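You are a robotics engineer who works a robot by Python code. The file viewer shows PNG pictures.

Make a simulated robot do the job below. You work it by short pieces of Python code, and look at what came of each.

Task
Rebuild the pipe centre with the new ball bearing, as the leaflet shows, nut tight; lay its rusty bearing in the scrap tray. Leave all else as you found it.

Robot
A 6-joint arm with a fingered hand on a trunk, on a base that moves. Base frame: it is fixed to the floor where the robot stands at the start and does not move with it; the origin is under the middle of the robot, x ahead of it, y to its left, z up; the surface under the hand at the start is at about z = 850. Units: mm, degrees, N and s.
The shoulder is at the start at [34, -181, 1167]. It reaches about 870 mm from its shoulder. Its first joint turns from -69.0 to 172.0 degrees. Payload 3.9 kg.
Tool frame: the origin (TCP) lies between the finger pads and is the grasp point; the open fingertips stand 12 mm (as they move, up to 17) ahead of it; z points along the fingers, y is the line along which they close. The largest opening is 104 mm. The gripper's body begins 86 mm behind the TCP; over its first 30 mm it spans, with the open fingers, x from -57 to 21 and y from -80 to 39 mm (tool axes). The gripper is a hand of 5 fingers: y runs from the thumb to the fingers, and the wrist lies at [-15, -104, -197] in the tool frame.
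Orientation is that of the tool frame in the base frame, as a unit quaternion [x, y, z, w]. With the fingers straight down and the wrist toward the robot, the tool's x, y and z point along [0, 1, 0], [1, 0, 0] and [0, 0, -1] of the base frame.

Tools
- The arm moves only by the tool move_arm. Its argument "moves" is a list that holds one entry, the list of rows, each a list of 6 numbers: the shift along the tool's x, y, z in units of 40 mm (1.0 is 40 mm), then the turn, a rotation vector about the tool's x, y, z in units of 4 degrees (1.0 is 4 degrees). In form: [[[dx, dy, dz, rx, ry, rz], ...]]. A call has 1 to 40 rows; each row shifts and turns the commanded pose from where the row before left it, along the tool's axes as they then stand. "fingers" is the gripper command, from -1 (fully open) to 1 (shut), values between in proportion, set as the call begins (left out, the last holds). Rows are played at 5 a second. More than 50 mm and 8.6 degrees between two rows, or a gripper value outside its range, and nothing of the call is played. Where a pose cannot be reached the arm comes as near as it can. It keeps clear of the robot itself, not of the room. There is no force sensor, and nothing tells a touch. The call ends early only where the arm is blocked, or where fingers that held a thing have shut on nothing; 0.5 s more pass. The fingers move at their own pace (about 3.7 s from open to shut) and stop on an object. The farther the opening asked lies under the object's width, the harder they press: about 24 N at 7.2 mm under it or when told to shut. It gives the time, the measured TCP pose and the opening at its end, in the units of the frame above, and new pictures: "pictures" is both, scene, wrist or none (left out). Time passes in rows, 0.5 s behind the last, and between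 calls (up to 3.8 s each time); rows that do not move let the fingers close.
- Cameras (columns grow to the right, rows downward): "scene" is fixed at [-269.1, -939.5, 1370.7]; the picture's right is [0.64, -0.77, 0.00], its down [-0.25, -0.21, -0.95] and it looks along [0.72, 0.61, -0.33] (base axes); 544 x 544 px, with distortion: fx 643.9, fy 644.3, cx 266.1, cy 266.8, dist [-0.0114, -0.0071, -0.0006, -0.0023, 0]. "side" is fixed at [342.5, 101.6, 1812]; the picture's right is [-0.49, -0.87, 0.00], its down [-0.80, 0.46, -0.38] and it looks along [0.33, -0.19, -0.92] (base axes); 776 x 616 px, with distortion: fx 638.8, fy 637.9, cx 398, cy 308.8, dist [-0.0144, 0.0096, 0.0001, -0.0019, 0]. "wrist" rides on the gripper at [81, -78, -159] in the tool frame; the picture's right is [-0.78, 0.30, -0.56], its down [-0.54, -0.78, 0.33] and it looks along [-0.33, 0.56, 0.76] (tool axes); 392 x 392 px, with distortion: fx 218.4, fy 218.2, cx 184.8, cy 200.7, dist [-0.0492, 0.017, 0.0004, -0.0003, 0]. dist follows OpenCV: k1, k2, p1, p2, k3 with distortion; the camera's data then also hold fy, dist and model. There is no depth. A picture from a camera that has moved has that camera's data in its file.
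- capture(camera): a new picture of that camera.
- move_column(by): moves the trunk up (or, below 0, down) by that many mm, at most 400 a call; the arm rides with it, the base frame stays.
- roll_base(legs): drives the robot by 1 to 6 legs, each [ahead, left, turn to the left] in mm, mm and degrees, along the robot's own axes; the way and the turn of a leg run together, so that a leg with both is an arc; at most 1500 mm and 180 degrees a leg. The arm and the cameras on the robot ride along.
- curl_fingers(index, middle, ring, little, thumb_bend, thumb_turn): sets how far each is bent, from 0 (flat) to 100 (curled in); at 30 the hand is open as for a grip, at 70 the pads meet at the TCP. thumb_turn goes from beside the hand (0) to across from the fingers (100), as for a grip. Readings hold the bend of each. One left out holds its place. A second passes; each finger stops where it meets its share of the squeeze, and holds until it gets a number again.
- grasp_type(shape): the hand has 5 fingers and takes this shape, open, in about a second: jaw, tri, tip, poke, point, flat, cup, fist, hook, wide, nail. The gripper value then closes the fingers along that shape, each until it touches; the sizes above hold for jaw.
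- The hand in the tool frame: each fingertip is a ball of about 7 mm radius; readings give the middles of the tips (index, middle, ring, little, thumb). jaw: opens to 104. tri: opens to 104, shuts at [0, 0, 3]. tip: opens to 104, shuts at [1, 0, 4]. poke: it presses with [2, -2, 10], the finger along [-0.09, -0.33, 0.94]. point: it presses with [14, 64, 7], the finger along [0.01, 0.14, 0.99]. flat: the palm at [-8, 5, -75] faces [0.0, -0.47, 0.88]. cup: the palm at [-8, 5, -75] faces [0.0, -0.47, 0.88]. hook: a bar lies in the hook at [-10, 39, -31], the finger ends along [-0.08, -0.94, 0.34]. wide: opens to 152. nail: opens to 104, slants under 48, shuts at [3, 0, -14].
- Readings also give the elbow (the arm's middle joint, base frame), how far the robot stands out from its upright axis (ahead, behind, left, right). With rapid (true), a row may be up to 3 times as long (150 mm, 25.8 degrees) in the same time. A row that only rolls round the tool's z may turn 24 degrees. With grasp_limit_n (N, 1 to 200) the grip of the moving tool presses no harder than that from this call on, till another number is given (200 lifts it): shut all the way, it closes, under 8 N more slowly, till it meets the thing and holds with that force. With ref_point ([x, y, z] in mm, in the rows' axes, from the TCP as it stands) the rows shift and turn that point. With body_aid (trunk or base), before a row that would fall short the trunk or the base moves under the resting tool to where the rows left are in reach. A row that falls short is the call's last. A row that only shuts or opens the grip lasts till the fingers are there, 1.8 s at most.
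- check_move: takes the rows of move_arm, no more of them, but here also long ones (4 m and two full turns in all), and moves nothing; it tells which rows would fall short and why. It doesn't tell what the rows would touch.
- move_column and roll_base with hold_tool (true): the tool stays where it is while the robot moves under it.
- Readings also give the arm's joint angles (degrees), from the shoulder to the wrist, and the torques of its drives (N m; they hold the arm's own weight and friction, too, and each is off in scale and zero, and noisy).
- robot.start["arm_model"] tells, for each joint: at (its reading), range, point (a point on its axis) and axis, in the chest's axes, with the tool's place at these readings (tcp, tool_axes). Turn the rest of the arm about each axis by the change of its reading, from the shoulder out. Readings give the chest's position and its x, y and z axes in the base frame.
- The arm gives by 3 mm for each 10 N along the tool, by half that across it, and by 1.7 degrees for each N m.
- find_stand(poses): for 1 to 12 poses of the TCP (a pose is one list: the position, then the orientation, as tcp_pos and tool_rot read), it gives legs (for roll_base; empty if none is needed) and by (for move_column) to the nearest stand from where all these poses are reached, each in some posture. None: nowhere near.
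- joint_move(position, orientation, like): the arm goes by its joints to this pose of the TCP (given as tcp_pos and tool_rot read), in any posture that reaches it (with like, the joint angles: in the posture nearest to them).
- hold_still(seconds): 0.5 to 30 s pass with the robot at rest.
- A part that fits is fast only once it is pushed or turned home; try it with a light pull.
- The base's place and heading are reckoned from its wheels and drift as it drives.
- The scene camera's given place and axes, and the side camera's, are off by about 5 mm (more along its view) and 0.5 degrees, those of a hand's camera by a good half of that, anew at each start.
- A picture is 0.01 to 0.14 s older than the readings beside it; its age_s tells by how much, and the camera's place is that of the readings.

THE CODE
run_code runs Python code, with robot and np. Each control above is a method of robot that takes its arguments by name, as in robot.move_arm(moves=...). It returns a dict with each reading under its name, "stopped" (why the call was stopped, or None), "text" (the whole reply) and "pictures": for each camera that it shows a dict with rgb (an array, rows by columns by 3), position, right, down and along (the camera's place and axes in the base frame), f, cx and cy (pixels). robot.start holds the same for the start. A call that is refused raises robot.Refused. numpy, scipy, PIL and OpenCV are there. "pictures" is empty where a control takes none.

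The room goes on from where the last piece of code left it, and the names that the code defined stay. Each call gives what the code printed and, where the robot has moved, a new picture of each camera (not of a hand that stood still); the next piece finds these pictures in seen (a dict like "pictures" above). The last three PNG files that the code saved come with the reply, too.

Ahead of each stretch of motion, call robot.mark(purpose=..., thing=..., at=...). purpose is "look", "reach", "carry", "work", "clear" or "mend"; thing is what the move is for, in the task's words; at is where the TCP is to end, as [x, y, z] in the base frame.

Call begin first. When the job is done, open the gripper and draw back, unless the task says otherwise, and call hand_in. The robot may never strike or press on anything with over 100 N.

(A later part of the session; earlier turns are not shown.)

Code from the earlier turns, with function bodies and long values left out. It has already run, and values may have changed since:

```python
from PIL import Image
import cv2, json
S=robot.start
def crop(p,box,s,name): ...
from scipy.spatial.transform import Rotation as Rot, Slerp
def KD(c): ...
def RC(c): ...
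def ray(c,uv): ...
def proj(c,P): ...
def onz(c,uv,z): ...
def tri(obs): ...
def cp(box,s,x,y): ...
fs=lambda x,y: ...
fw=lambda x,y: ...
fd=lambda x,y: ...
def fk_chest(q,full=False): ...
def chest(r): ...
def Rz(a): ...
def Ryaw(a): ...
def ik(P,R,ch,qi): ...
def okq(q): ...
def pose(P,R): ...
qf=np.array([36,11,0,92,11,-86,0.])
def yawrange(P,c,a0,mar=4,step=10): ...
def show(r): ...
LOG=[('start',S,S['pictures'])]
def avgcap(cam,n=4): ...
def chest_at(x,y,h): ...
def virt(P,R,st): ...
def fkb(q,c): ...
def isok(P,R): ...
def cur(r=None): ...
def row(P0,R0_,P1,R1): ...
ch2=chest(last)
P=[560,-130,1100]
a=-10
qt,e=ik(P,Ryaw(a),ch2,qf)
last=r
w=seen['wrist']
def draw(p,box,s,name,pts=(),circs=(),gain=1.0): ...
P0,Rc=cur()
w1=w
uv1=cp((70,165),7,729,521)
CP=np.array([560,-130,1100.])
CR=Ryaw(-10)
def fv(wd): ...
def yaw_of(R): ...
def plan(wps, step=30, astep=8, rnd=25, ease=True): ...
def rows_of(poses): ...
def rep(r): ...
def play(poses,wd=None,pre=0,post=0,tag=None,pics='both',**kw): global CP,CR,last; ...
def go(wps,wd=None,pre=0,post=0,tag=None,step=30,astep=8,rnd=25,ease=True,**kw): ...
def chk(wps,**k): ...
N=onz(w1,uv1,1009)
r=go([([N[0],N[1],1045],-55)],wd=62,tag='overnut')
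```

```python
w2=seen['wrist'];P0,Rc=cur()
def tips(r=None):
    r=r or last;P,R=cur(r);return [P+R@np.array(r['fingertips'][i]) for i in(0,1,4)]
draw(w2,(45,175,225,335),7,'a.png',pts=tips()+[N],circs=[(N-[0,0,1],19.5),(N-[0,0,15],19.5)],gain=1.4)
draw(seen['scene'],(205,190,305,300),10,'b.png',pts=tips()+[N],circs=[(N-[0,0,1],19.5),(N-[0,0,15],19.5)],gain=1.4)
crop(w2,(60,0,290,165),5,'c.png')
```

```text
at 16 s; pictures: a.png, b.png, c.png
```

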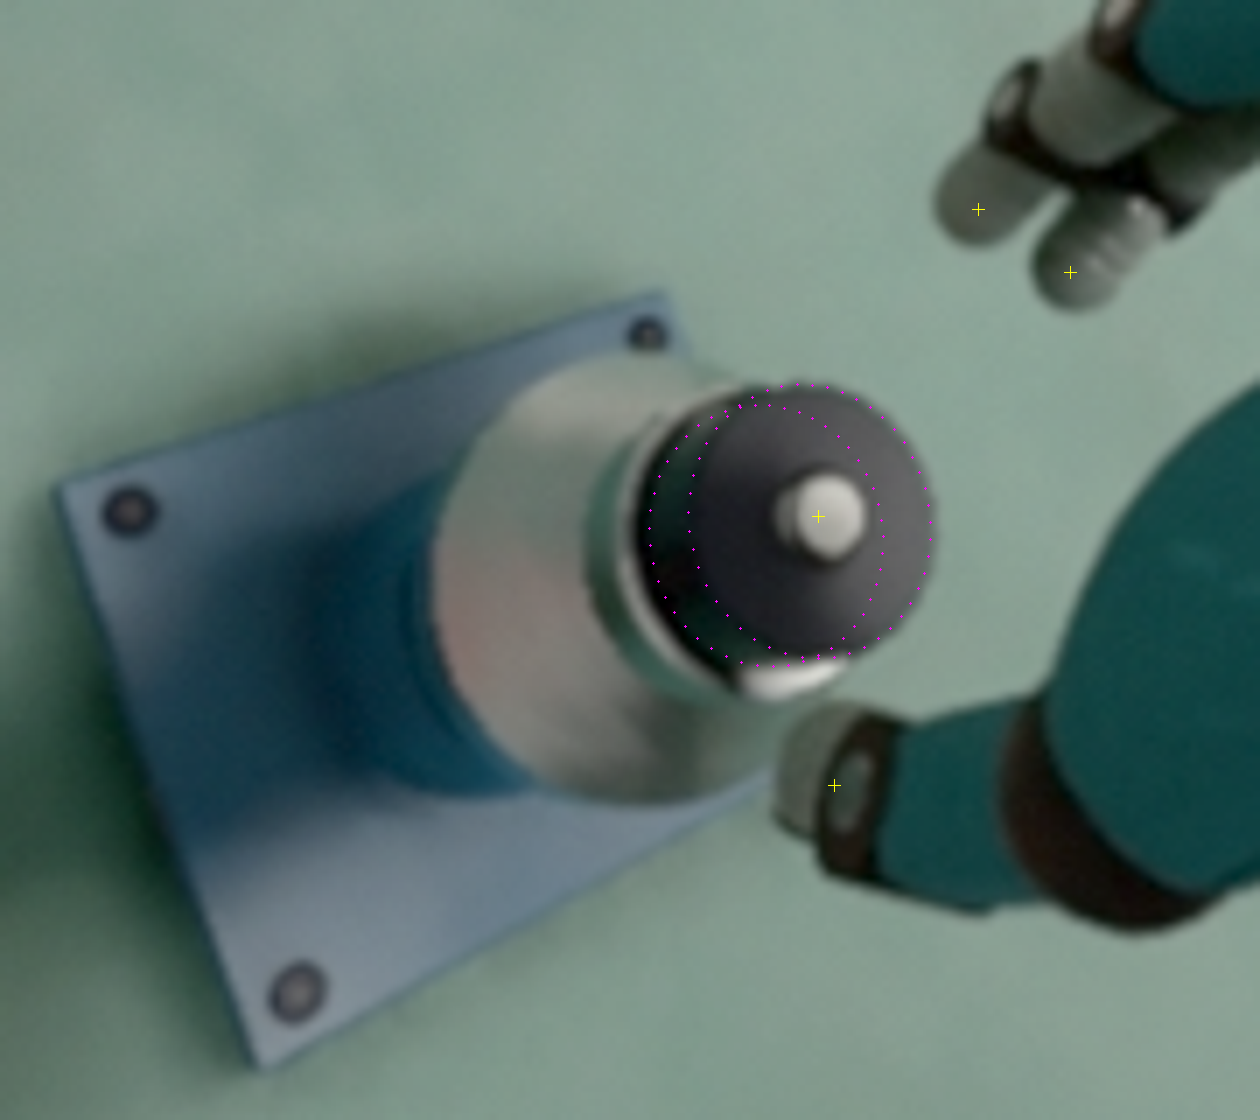

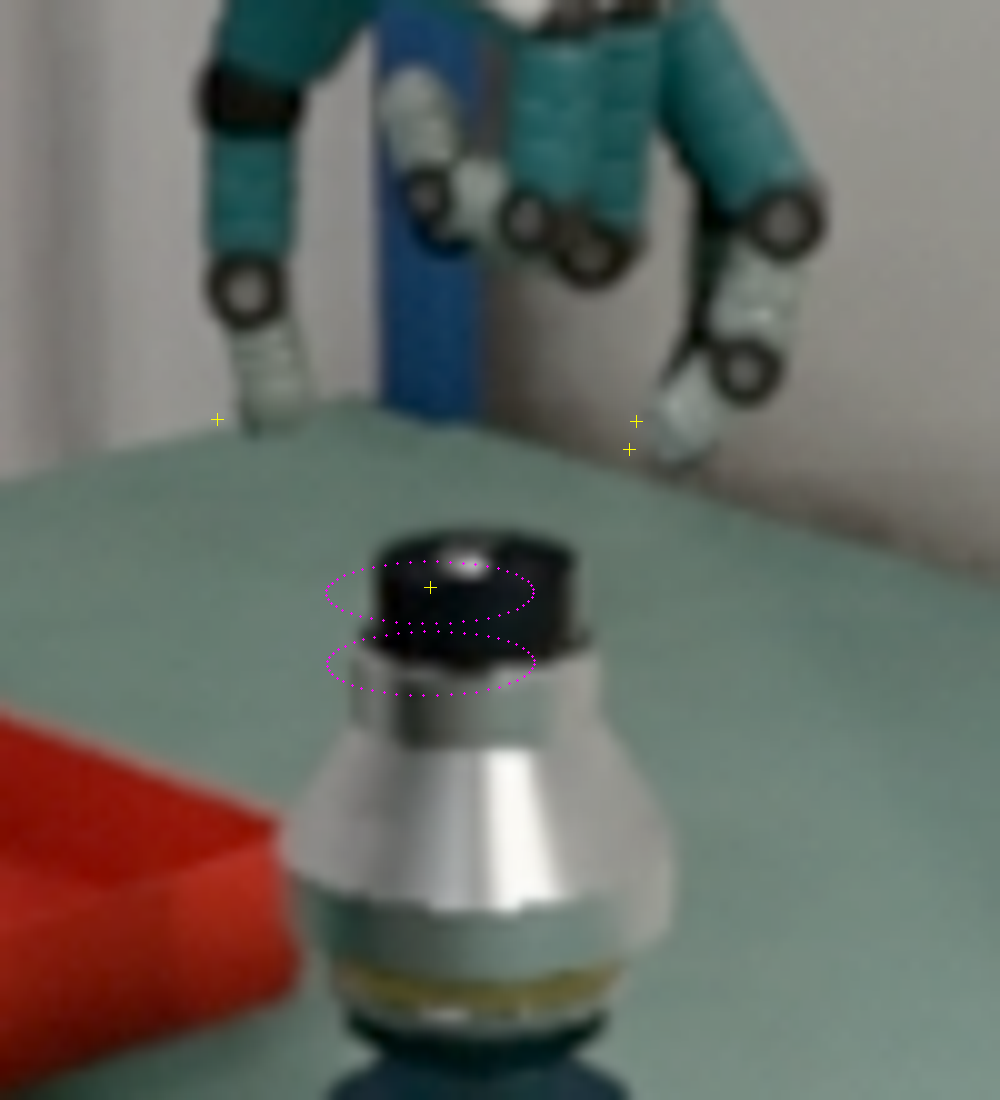

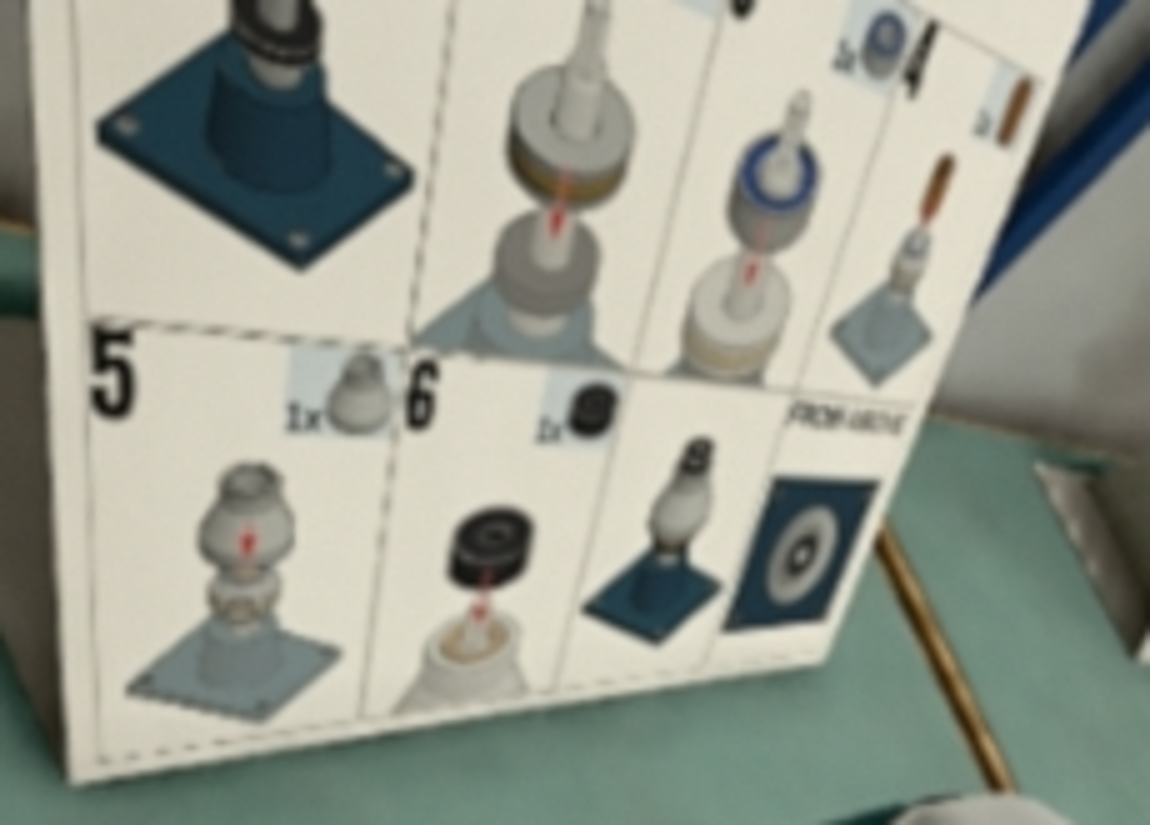

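```python
f1=lambda x,y:cp((70,165),7,x,y);f2=lambda x,y:cp((45,175),7,x,y)
print('stud',tri([(w1,f1(731,521)),(w2,f2(828,515))]))
print('nuttop',tri([(w1,f1(722,526)),(w2,f2(813,521))]))
print('FL',tri([(w1,f1(312,374)),(w2,f2(130,511))]))
print('NL',tri([(w1,f1(141,725)),(w2,f2(298,992))]))
print('NR',onz(w1,f1(563,894),859),'FR',onz(w2,f2(648,335),859))
```

```text
stud (array([ 594.  , -171.35, 1010.68]), [array([0.3, 0. ]), array([-0.4,  0.2])])
nuttop (array([ 593.93, -171.45, 1006.54]), [array([0.1, 0. ]), array([-0.1,  0.1])])
FL (array([ 650.57, -117.32,  857.37]), [array([0.3, 0.1]), array([-0.4,  0.1])])
NL (array([ 551.91, -106.22,  857.9 ]), [array([0.2, 0.1]), array([-0.3,  0.1])])
NR [ 538.26 -223.32  859.  ] FR [ 637.48 -236.05  859.  ]
at 16 s; pictures: none, as the robot has not moved
```

```python
AXY=np.array([594.3,-171.2])
def A(z,d=(0,0)): return np.array([AXY[0]+d[0],AXY[1]+d[1],z])
r=go([(A(1022),-75),(A(1006),-85)],wd=54,step=12,tag='atnut')
r=play([],wd=0,post=2,tag='gripnut')
def views(circs=(),pts=(),gain=1.4,wbox=(100,170,230,300),sbox=(205,205,305,305),r=None):
    r=r or last;p=r['pictures']
    a=draw(p['wrist'],wbox,800/(wbox[3]-wbox[1]),None,pts=tips(r)+list(pts),circs=circs,gain=gain)
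    s=dict(p['scene']);s['cx']+=SOFF[0];s['cy']+=SOFF[1]
    b=draw(s,sbox,800/(sbox[3]-sbox[1]),None,pts=tips(r)+list(pts),circs=circs,gain=gain)
    h=min(len(a),len(b));Image.fromarray(np.hstack([a[:h],b[:h]])).save('a.png')
SOFF=[4.8,-2.3]
views([(A(1008),19.5)])
```

```text
t 17.8 stop None cmd [ 594.3 -171.2 1006. ] -85.0 err [-0.1  0.4 -0.7] [0.2 0.1 0. ] w 53.4
   tips [[8.6, 34.7, 3.2], [-9.8, 34.1, 3.0], [-0.9, -35.2, 3.1]] q [27.4, 10.2, 0.0, 89.2, -30.5, -112.5, 75.2] tq [13.82, 3.57, -0.06, 5.89, -1.08, 0.33, 0.01] [-439.0, 18.0]
t 19.9 stop None cmd [ 594.3 -171.2 1006. ] -85.0 err [0.3 1.2 0.2] [0.2 0.1 0.2] w 30.4
   tips [[8.8, 19.7, 3.9], [-8.7, 22.6, 3.8], [-0.7, -26.0, 2.7]] q [27.4, 10.3, 0.0, 89.1, -30.4, -112.4, 75.2] tq [14.22, 4.59, -0.07, 6.07, -1.6, 0.16, 0.09] [-439.0, 18.0]
at 20 s; pictures: scene, wrist, side, a.png
```

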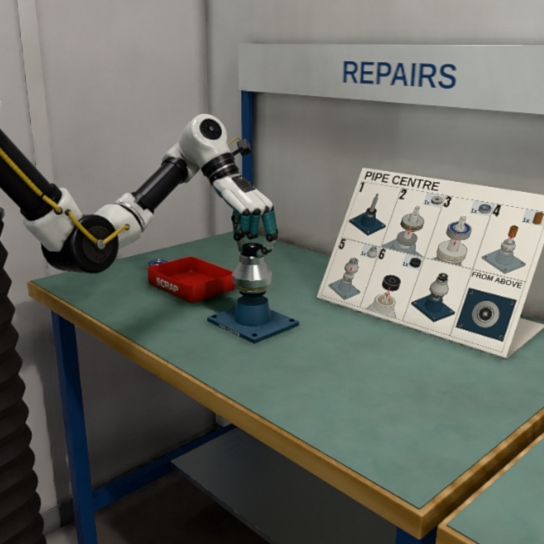

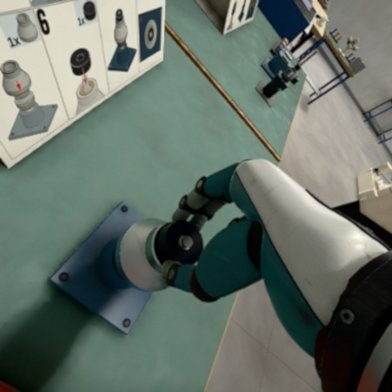

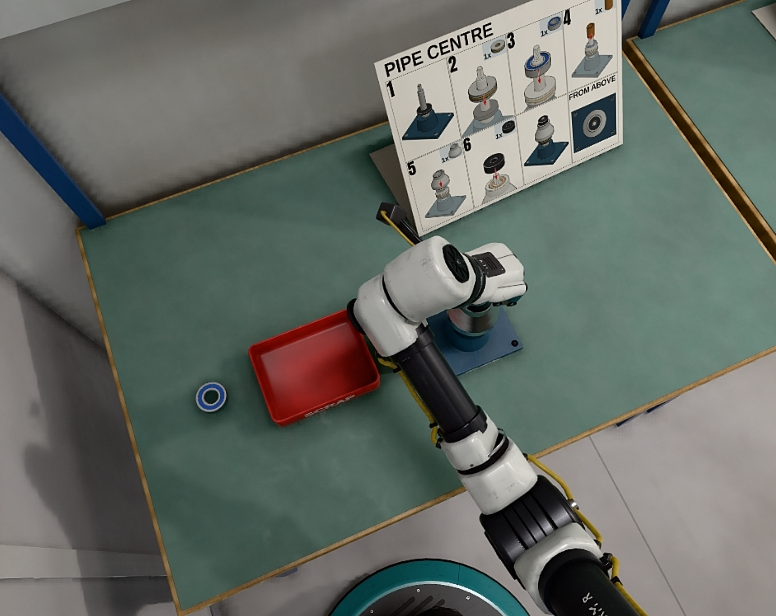

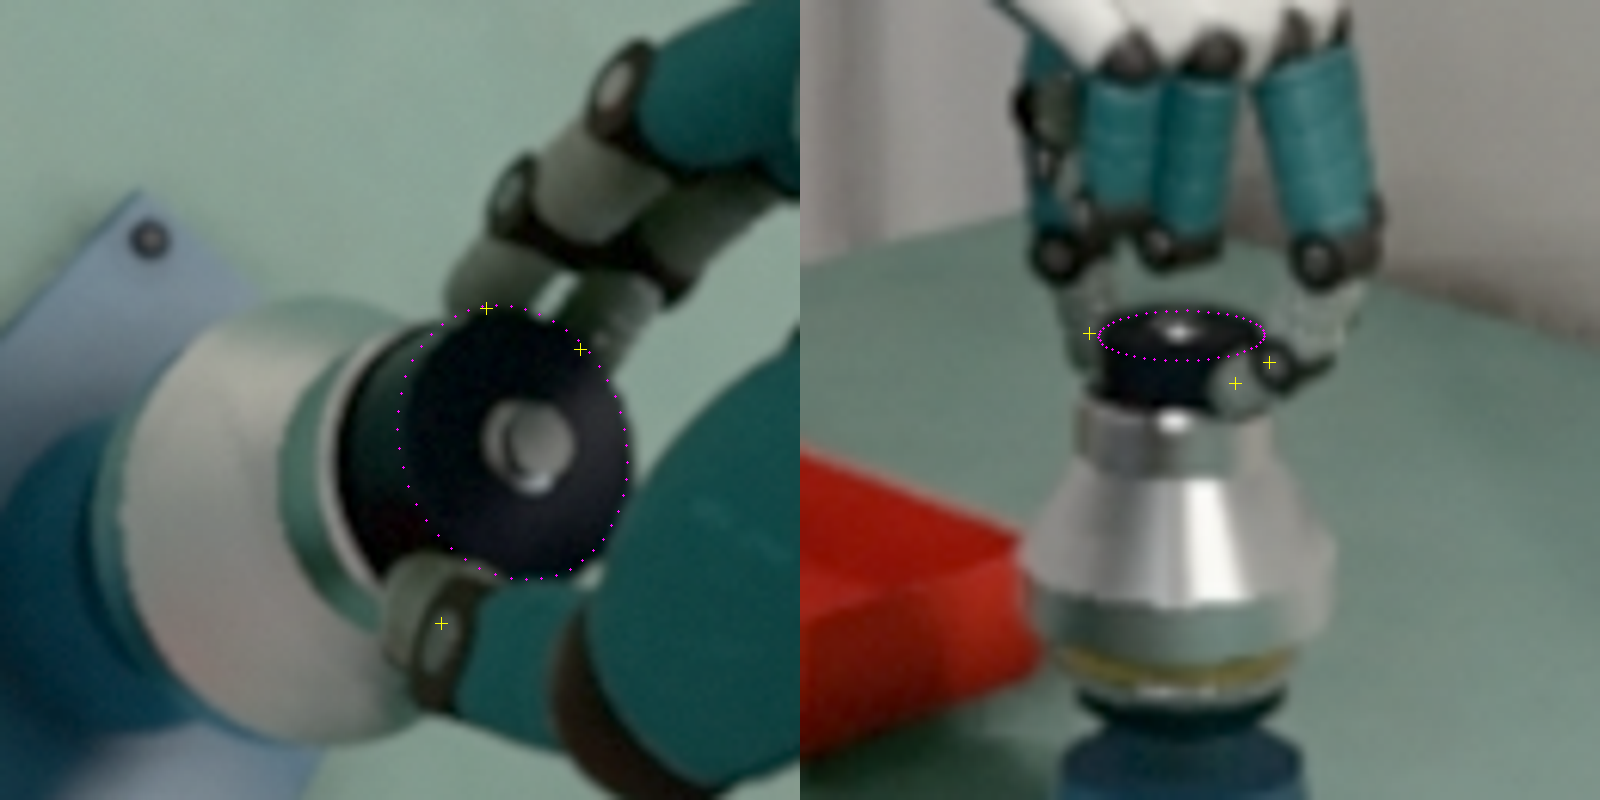

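```python
def turn(a1,z1=None,astep=15,**k):
    a0=yaw_of(CR);z0=CP[2];z1=z0 if z1 is None else z1
    n=int(np.ceil(abs(a1-a0)/60))
    if abs(z1-z0)>1e-6: astep=min(astep,8.4)
    ps=plan([([CP[0],CP[1],z0+(z1-z0)*i/n],a0+(a1-a0)*i/n) for i in range(1,n+1)],astep=astep,rnd=0)
    return play(ps,**k)
_row=row
def row(P0,R0_,P1,R1): return [round(x,6)+0. for x in _row(P0,R0_,P1,R1)]
robot.mark(purpose='work',thing='nut',at=list(map(float,CP)))
r=turn(90,astep=12,tag='turn1')
views([(A(1008),19.5)])
```

```text
t 23.5 stop None cmd [ 594.3 -171.2 1006. ] 90.0 err [-1.8  0.3  0.6] [ 0.5 -0.   0.2] w 28.1
   tips [[10.3, 21.4, 3.7], [-8.7, 22.6, 3.8], [1.2, -22.9, 1.4]] q [32.7, 40.5, 0.0, 78.8, 76.5, -109.0, -75.4] tq [17.05, 10.87, 0.16, 5.09, -1.04, 1.59, -0.3] [-439.0, 18.0]
at 24 s; pictures: scene, wrist, side, a.png
```

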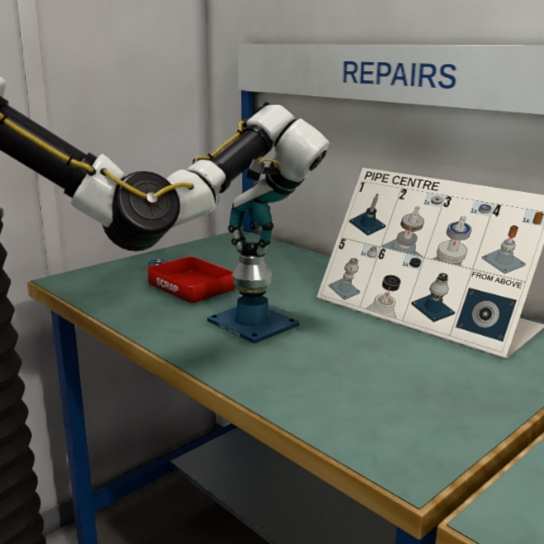

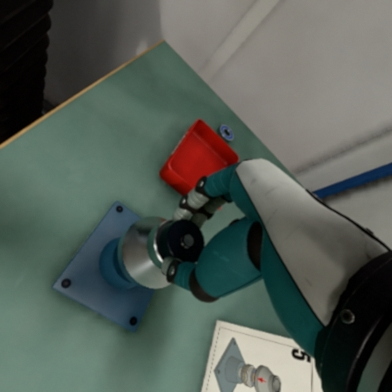

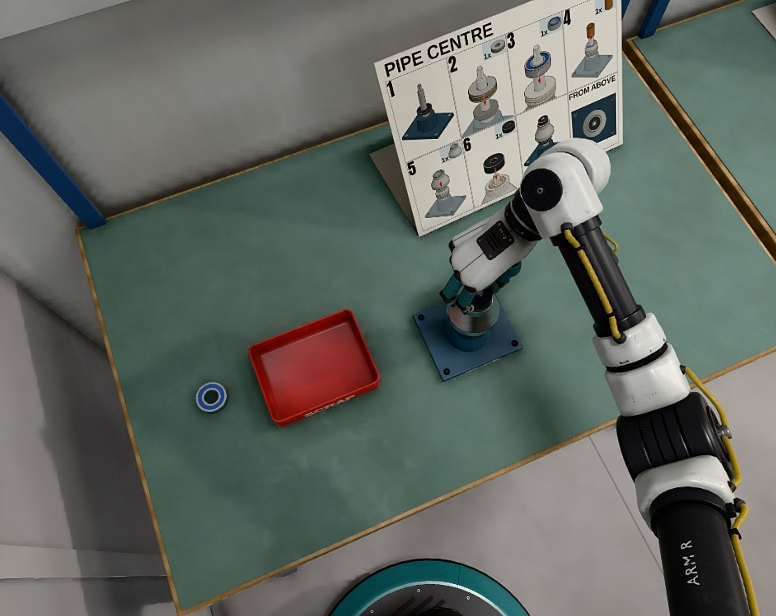

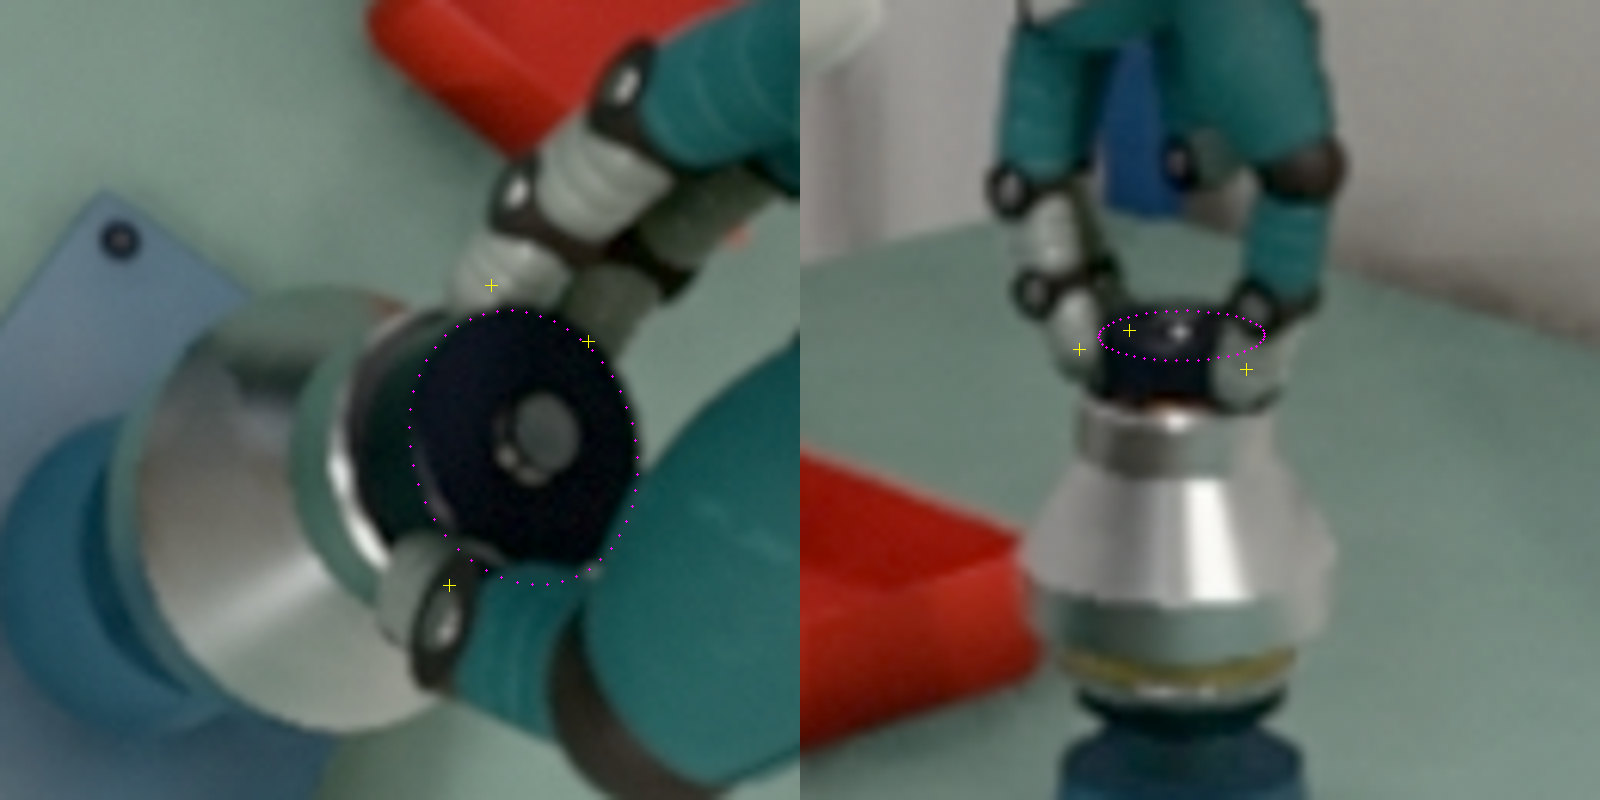

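```python
r=turn(-85,astep=20,wd=50,pre=1,tag='back1')
views([(A(1008),19.5)])
def prof(p,cols=(250,255),rows=(238,262)): return p['rgb'][rows[0]:rows[1],cols[0]:cols[1]].astype(float).mean((1,2))
for t,r_,p in LOG:
    if 'scene' in p: print(t,prof(p['scene']).round(0).astype(int))
```

```text
t 27.0 stop None cmd [ 594.3 -171.2 1006. ] -85.0 err [ 0.6 -0.7 -0.3] [ 0.2 -0.1  0.2] w 51.1
   tips [[8.5, 32.8, 4.1], [-9.4, 32.0, 4.5], [0.6, -33.5, 3.7]] q [27.3, 10.4, 0.0, 89.3, -30.2, -112.4, 75.1] tq [14.4, 3.19, 0.0, 5.41, -1.1, 0.35, 0.04] [-439.0, 18.0]
start [ 75  77  80  80  64  39  41  72 135  66  30  24   8   5   5   6   4   6  85 176 148  83  68  70]
up [ 75  77  79  79  64  39  39  72 134  66  29  24   8   5   6   5   4   6  85 176 147  82  67  69]
stand [ 73  75  77  77  62  36  37  72 134  66  29  23   8   6   7   6   5   6  84 176 148  83  68  71]
flip [ 72  74  75  73  59  32  31  67 126  61  24  21   8   6   6   6   5   7  85 176 148  84  70  72]
overnut [72 73 75 74 59 33 31 52 96 47  8  6  5  5  5  5  5  5 13 41 68 72 71 72]
atnut [10 13 42 64 53 33 36 52 91 43  6  5  5  5  5  5  4  4 10 33 60 71 71 70]
gripnut [ 24  55  73  69  54  30  30  50  90  43   6   5   6   5   5   5   4   6  73 153 126  75  64  67]
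turn1 [ 72  74  75  71  48  29  34  30  51  29  20  12   5   5   5   5   3  24  94 157 121  76  70  72]
back1 [ 12  22  52  65  44  33  42  40  67  36  20  11   5   5   5   5   3  18  83 146 117  77  70  72]
at 27 s; pictures: scene, wrist, side, a.png
```

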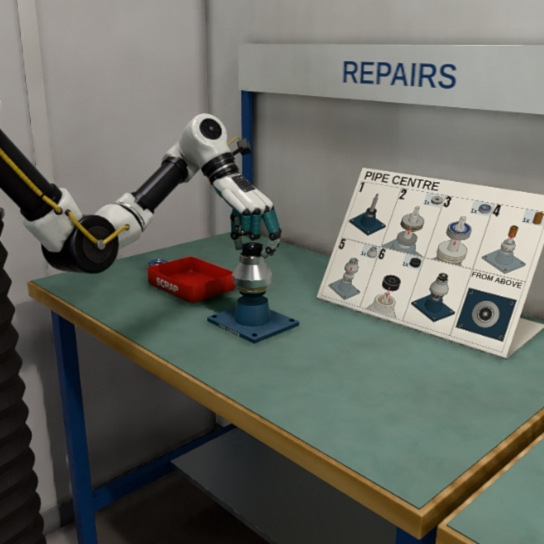

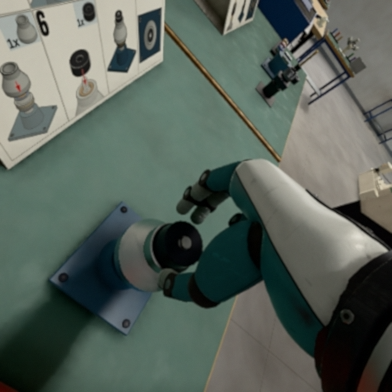

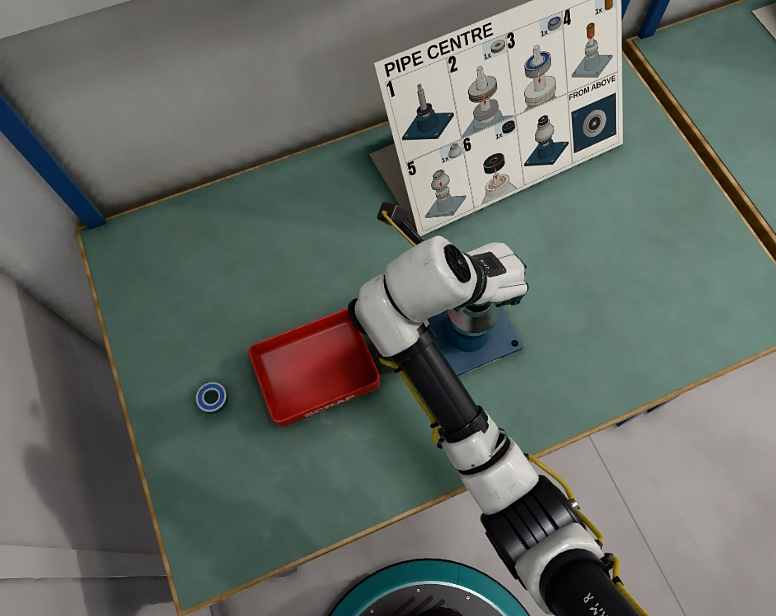

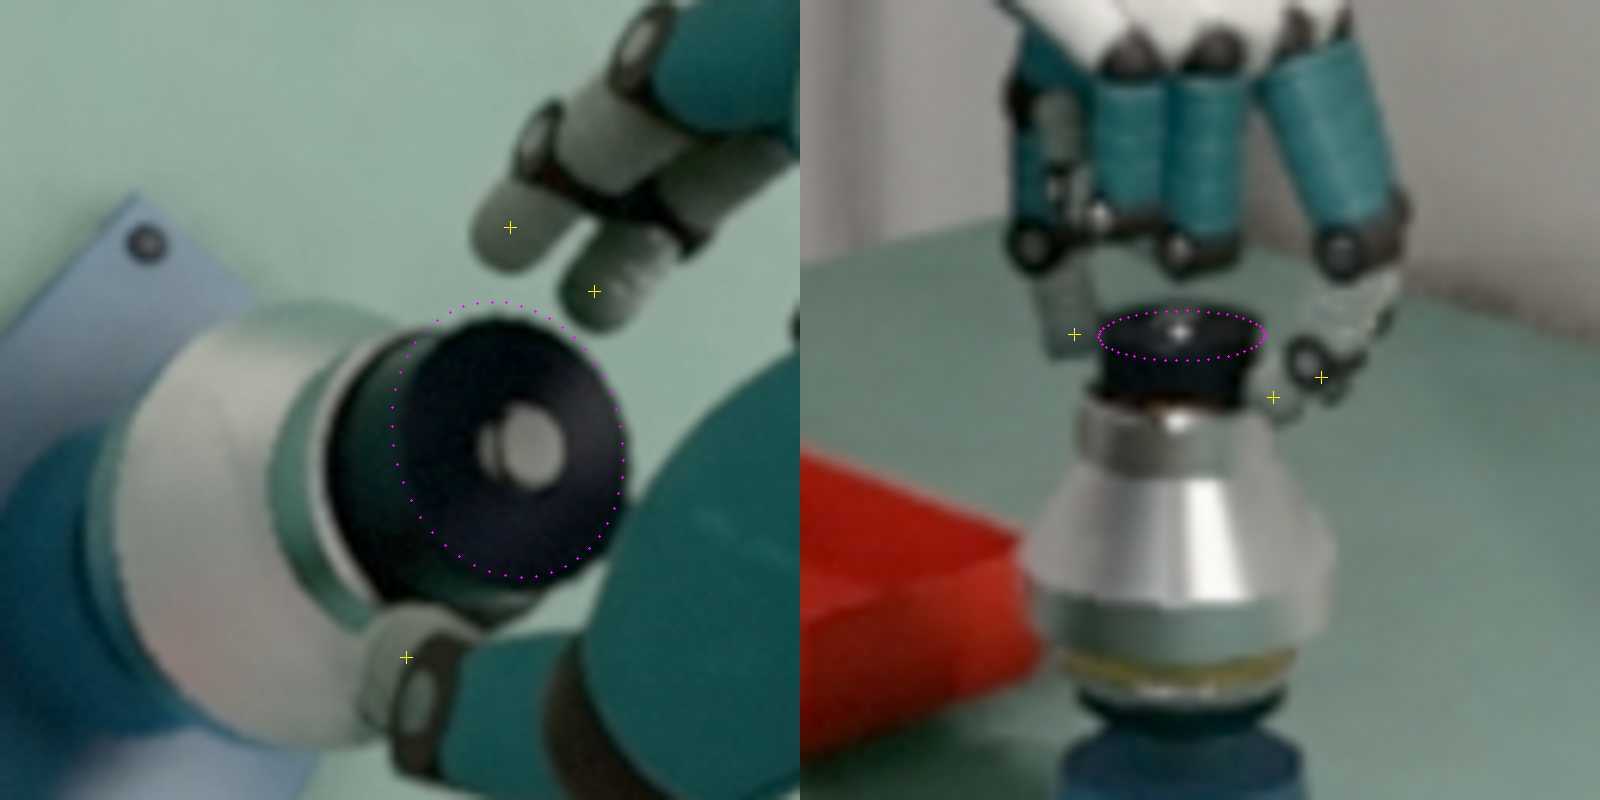

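```python
def nuttop(p):
    v=prof(p,(250,254),(228,246))
    i=int(np.argmin(np.where(np.arange(len(v))>4,np.r_[np.diff(v),0],0)))
    hi=v[i-3:i-1].mean();lo=v[i+1:i+3].min();m=(hi+lo)/2
    j=i-2
    while v[j+1]>m:j+=1
    return 228+j+(v[j]-m)/(v[j]-v[j+1])
T0=nuttop(LOG[3][2]['scene']);print(T0,(T0-nuttop(LOG[-2][2]['scene']))*1.99)
def unscrew(k,pull=3.0):
    play([],wd=0,post=1,tag=f'grip{k}',grasp_limit_n=14)
    z=CP[2];ang=[-79,-67,-52,-36,-20,-4,12,28,44,58,70,78,85,90];dz=[0]*11+[pull/3,2*pull/3,pull]
    r=play([(A(z+d),Ryaw(a)) for a,d in zip(ang,dz)],tag=f'turn{k}')
    h=(T0-nuttop(r['pictures']['scene']))*1.99;print('   nut risen',round(h,2));return h
def windback(k,z1):
    z=CP[2];ang=[84,76,58,36,14,-8,-30,-52,-70,-78,-85];zs=[(z+z1)/2]+[z1]*10
    return play([(A(z_),Ryaw(a)) for a,z_ in zip(ang,zs)],wd=49,pre=1,tag=f'back{k}')
h=unscrew(2)
views([(A(1008),19.5)])
```

```text
242.1945337620579 0.7288214747514129
t 29.6 stop None cmd [ 594.3 -171.2 1006. ] -85.0 err [ 0.9 -0.9 -0.3] [-0.   0.1  0.3] w 31.6
   tips [[9.1, 19.1, 4.7], [-9.8, 20.6, 4.4], [-0.3, -27.1, 2.9]] q [27.3, 10.3, 0.0, 89.2, -30.4, -112.3, 75.0] tq [13.02, 1.91, -0.14, 5.16, -0.64, 0.09, 0.0] [-439.0, 18.0]
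t 32.9 stop None cmd [ 594.3 -171.2 1009. ] 90.0 err [-0.9  2.1 -1.2] [ 0.8 -0.   0.1] w 28.9
   tips [[9.5, 19.8, 3.9], [-10.0, 21.4, 4.4], [-0.6, -26.6, 3.1]] q [32.8, 40.5, 0.0, 78.8, 76.8, -109.0, -74.9] tq [15.8, 10.7, -0.22, 5.09, -0.74, 0.56, -0.04] [-439.0, 18.0]
   nut risen 1.48
at 33 s; pictures: scene, wrist, side, a.png
```

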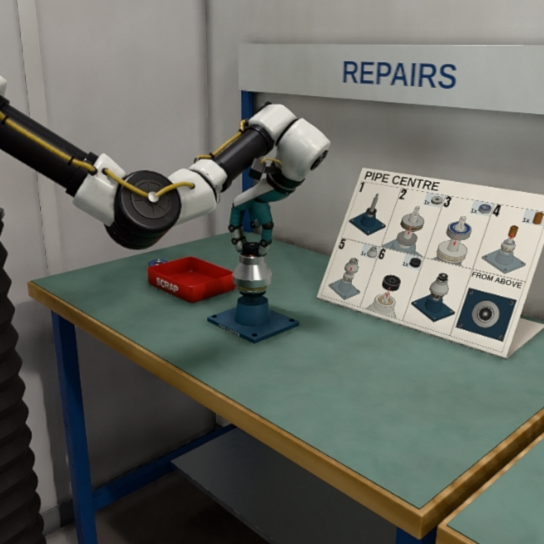

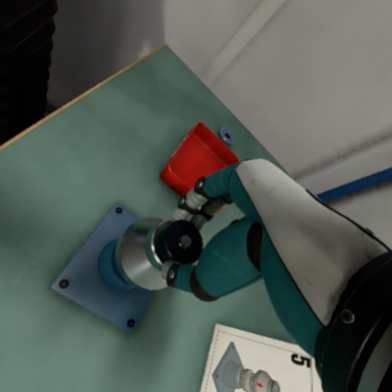

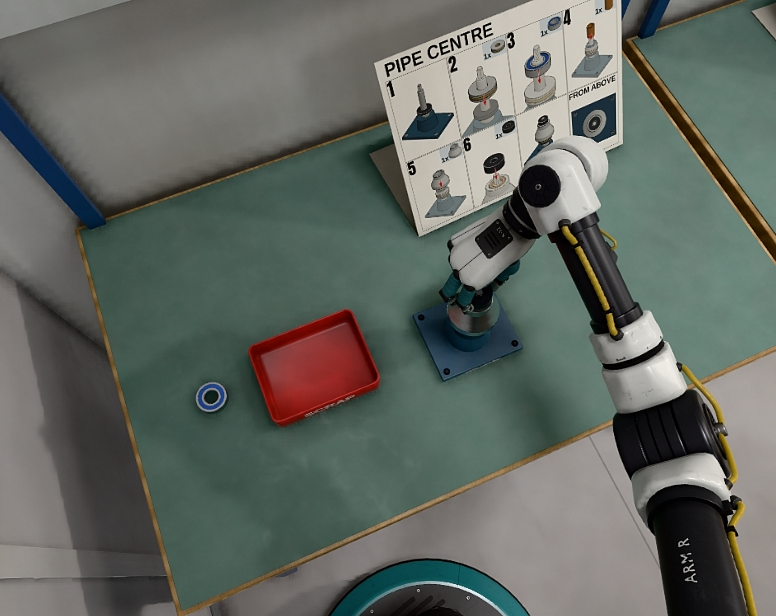

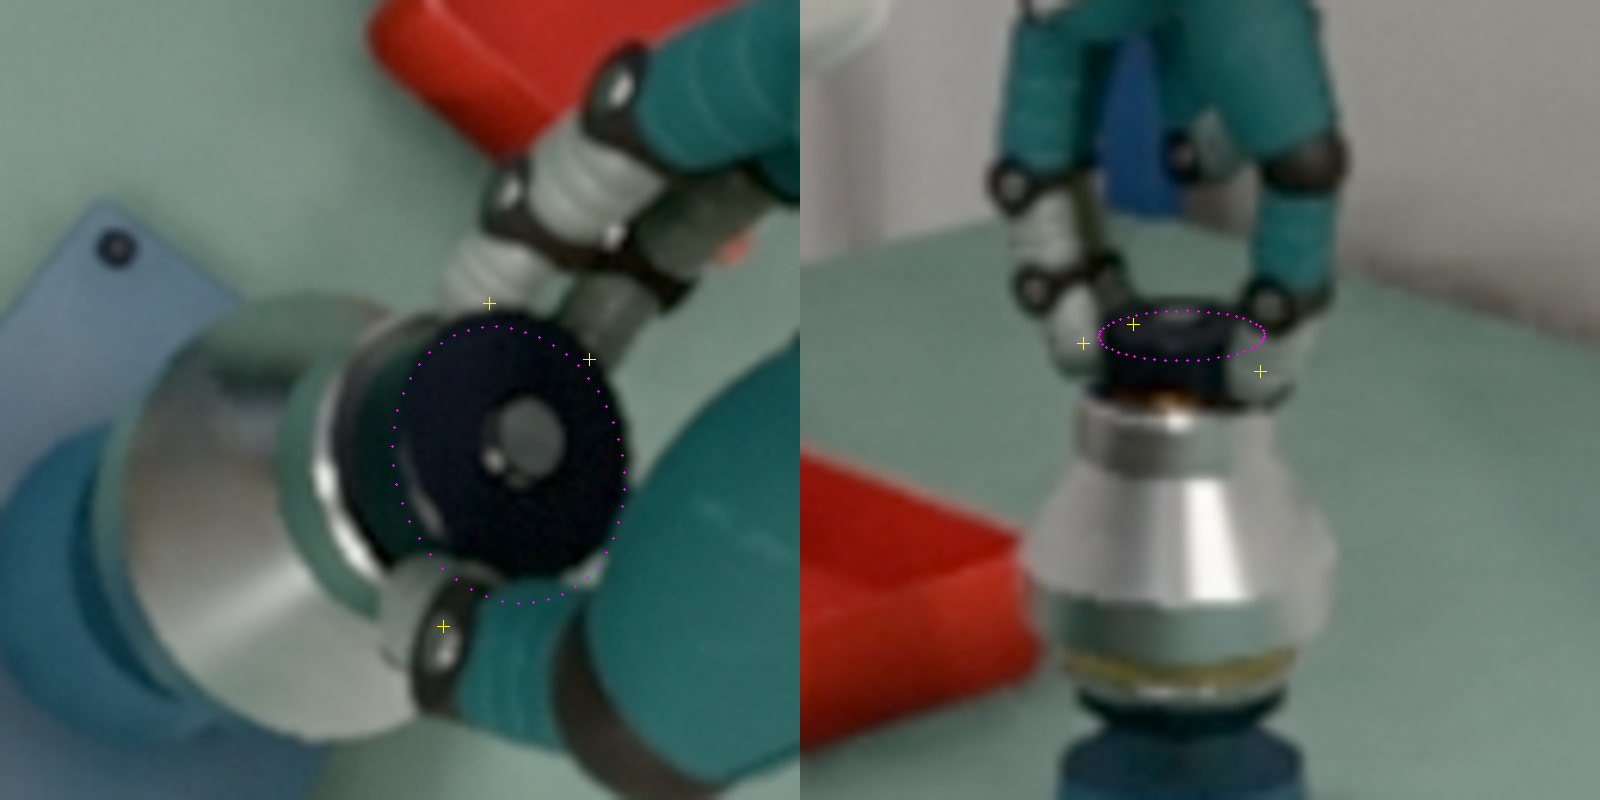

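```python
k=2
while k<6:
    windback(k,1006+h);k+=1
    h1=unscrew(k);d=h1-h;h=h1
    if d>1.4 or d<0.3:break
views([(A(1008+h),18.5)])
```

```text
t 36.5 stop None cmd [ 594.3 -171.2 1007.5] -85.0 err [ 0.1  0.5 -0.3] [-0.1 -0.2  0. ] w 49.4
   tips [[8.4, 32.3, 3.4], [-9.1, 33.1, 3.7], [-0.5, -32.9, 3.2]] q [27.2, 10.2, 0.0, 89.7, -30.7, -112.4, 75.3] tq [14.76, 3.17, 0.15, 5.06, -1.2, 0.28, 0.01] [-439.0, 18.0]
t 38.3 stop None cmd [ 594.3 -171.2 1007.5] -85.0 err [ 0.   0.8 -0.8] [-0.1 -0.2  0.2] w 31.6
   tips [[9.5, 20.9, 3.5], [-8.9, 21.1, 4.4], [0.5, -26.6, 3.4]] q [27.2, 10.1, 0.0, 89.6, -30.7, -112.4, 75.2] tq [14.91, 3.76, -0.04, 5.4, -1.22, 0.3, 0.1] [-439.0, 18.0]
t 41.5 stop None cmd [ 594.3 -171.2 1010.5] 90.0 err [-0.2  3.  -2.9] [ 0.5 -0.3  0.1] w 31.6
   tips [[9.1, 21.6, 4.0], [-9.3, 21.9, 4.1], [-1.2, -24.7, 2.9]] q [32.4, 40.9, 0.0, 79.7, 77.1, -108.6, -74.7] tq [15.84, 11.27, 0.14, 5.3, -0.34, -0.04, 0.09] [-439.0, 18.0]
   nut risen 2.1
t 45.3 stop None cmd [ 594.3 -171.2 1008.1] -85.0 err [-0.9  0.2 -0.2] [-0.1 -0.1 -0.1] w 49.1
   tips [[9.1, 31.7, 3.9], [-8.0, 31.5, 4.2], [-0.8, -33.5, 3.5]] q [27.5, 10.1, 0.0, 89.3, -30.8, -112.6, 75.2] tq [14.9, 3.99, -0.14, 5.23, -1.07, 0.23, 0.08] [-439.0, 18.0]
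t 46.8 stop None cmd [ 594.3 -171.2 1008.1] -85.0 err [-1.1  0.2 -0.7] [0. 0. 0.] w 31.9
   tips [[8.9, 20.7, 4.9], [-7.5, 21.0, 3.6], [-0.2, -26.8, 3.0]] q [27.4, 10.1, 0.0, 89.4, -30.7, -112.6, 75.1] tq [14.56, 4.46, -0.17, 5.49, -1.25, 0.26, 0.11] [-439.0, 18.0]
t 50.1 stop None cmd [ 594.3 -171.2 1011.1] 90.0 err [-1.   2.2 -2.4] [0.5 0.1 0.2] w 31.5
   tips [[10.0, 22.8, 3.7], [-8.7, 22.4, 4.1], [-0.4, -24.8, 3.3]] q [33.0, 40.6, 0.0, 79.0, 76.7, -109.3, -74.9] tq [16.35, 11.09, 0.04, 5.24, -0.41, 0.41, -0.06] [-439.0, 18.0]
   nut risen 2.93
t 53.7 stop None cmd [ 594.3 -171.2 1008.9] -85.0 err [ 0.1  0.5 -0.7] [ 0.  -0.1 -0.1] w 49.5
   tips [[8.0, 31.6, 3.6], [-9.5, 31.7, 3.6], [0.0, -33.2, 2.6]] q [27.3, 10.2, 0.0, 89.7, -30.7, -112.7, 75.1] tq [14.82, 3.11, -0.17, 5.09, -1.22, 0.18, 0.05] [-439.0, 18.0]
t 55.2 stop None cmd [ 594.3 -171.2 1008.9] -85.0 err [ 0.1  0.4 -1.2] [ 0.1  0.  -0.1] w 32.1
   tips [[9.4, 20.2, 3.9], [-9.2, 20.6, 4.0], [0.0, -26.8, 3.4]] q [27.4, 10.1, 0.0, 89.6, -30.7, -112.7, 75.0] tq [15.15, 3.5, 0.2, 5.43, -1.03, 0.53, 0.18] [-439.0, 18.0]
t 58.4 stop None cmd [ 594.3 -171.2 1011.9] 90.0 err [ 0.6  1.6 -2.9] [0.1 0.1 0.2] w 30.9
   tips [[9.6, 22.4, 4.2], [-9.4, 22.0, 4.0], [0.1, -24.7, 2.7]] q [33.1, 40.5, 0.0, 79.2, 76.4, -109.4, -74.7] tq [15.66, 11.22, -0.24, 5.29, -0.38, 0.17, 0.04] [-439.0, 18.0]
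   nut risen 3.61
t 62.0 stop None cmd [ 594.3 -171.2 1009.6] -85.0 err [-0.9  0.2 -0.1] [-0.1 -0.  -0.1] w 49.2
   tips [[8.5, 31.4, 3.6], [-9.3, 32.7, 3.9], [0.3, -32.1, 3.3]] q [27.4, 10.1, 0.0, 89.7, -30.9, -112.8, 75.0] tq [14.59, 3.45, -0.18, 5.26, -1.14, 0.17, 0.07] [-439.0, 18.0]
t 64.2 stop None cmd [ 594.3 -171.2 1009.6] -85.0 err [-0.5 -0.1 -0.1] [-0.   0.2  0.2] w 33.6
   tips [[8.1, 21.6, 4.3], [-8.8, 21.0, 3.4], [0.3, -26.1, 3.5]] q [27.5, 10.2, 0.0, 89.6, -30.8, -112.8, 74.8] tq [14.7, 4.89, 0.08, 6.35, -1.62, 0.27, 0.13] [-439.0, 18.0]
t 67.4 stop None cmd [ 594.3 -171.2 1012.6] 90.0 err [-0.6  0.4 -1.5] [0.3 0.2 0. ] w 31.0
   tips [[9.1, 23.2, 3.0], [-7.5, 24.3, 4.3], [-0.8, -24.3, 2.5]] q [32.8, 40.9, 0.0, 79.5, 77.0, -109.2, -74.3] tq [16.16, 11.18, 0.02, 5.09, -0.28, 0.17, 0.02] [-439.0, 18.0]
   nut risen 4.56
at 67 s; pictures: scene, wrist, side, a.png
```

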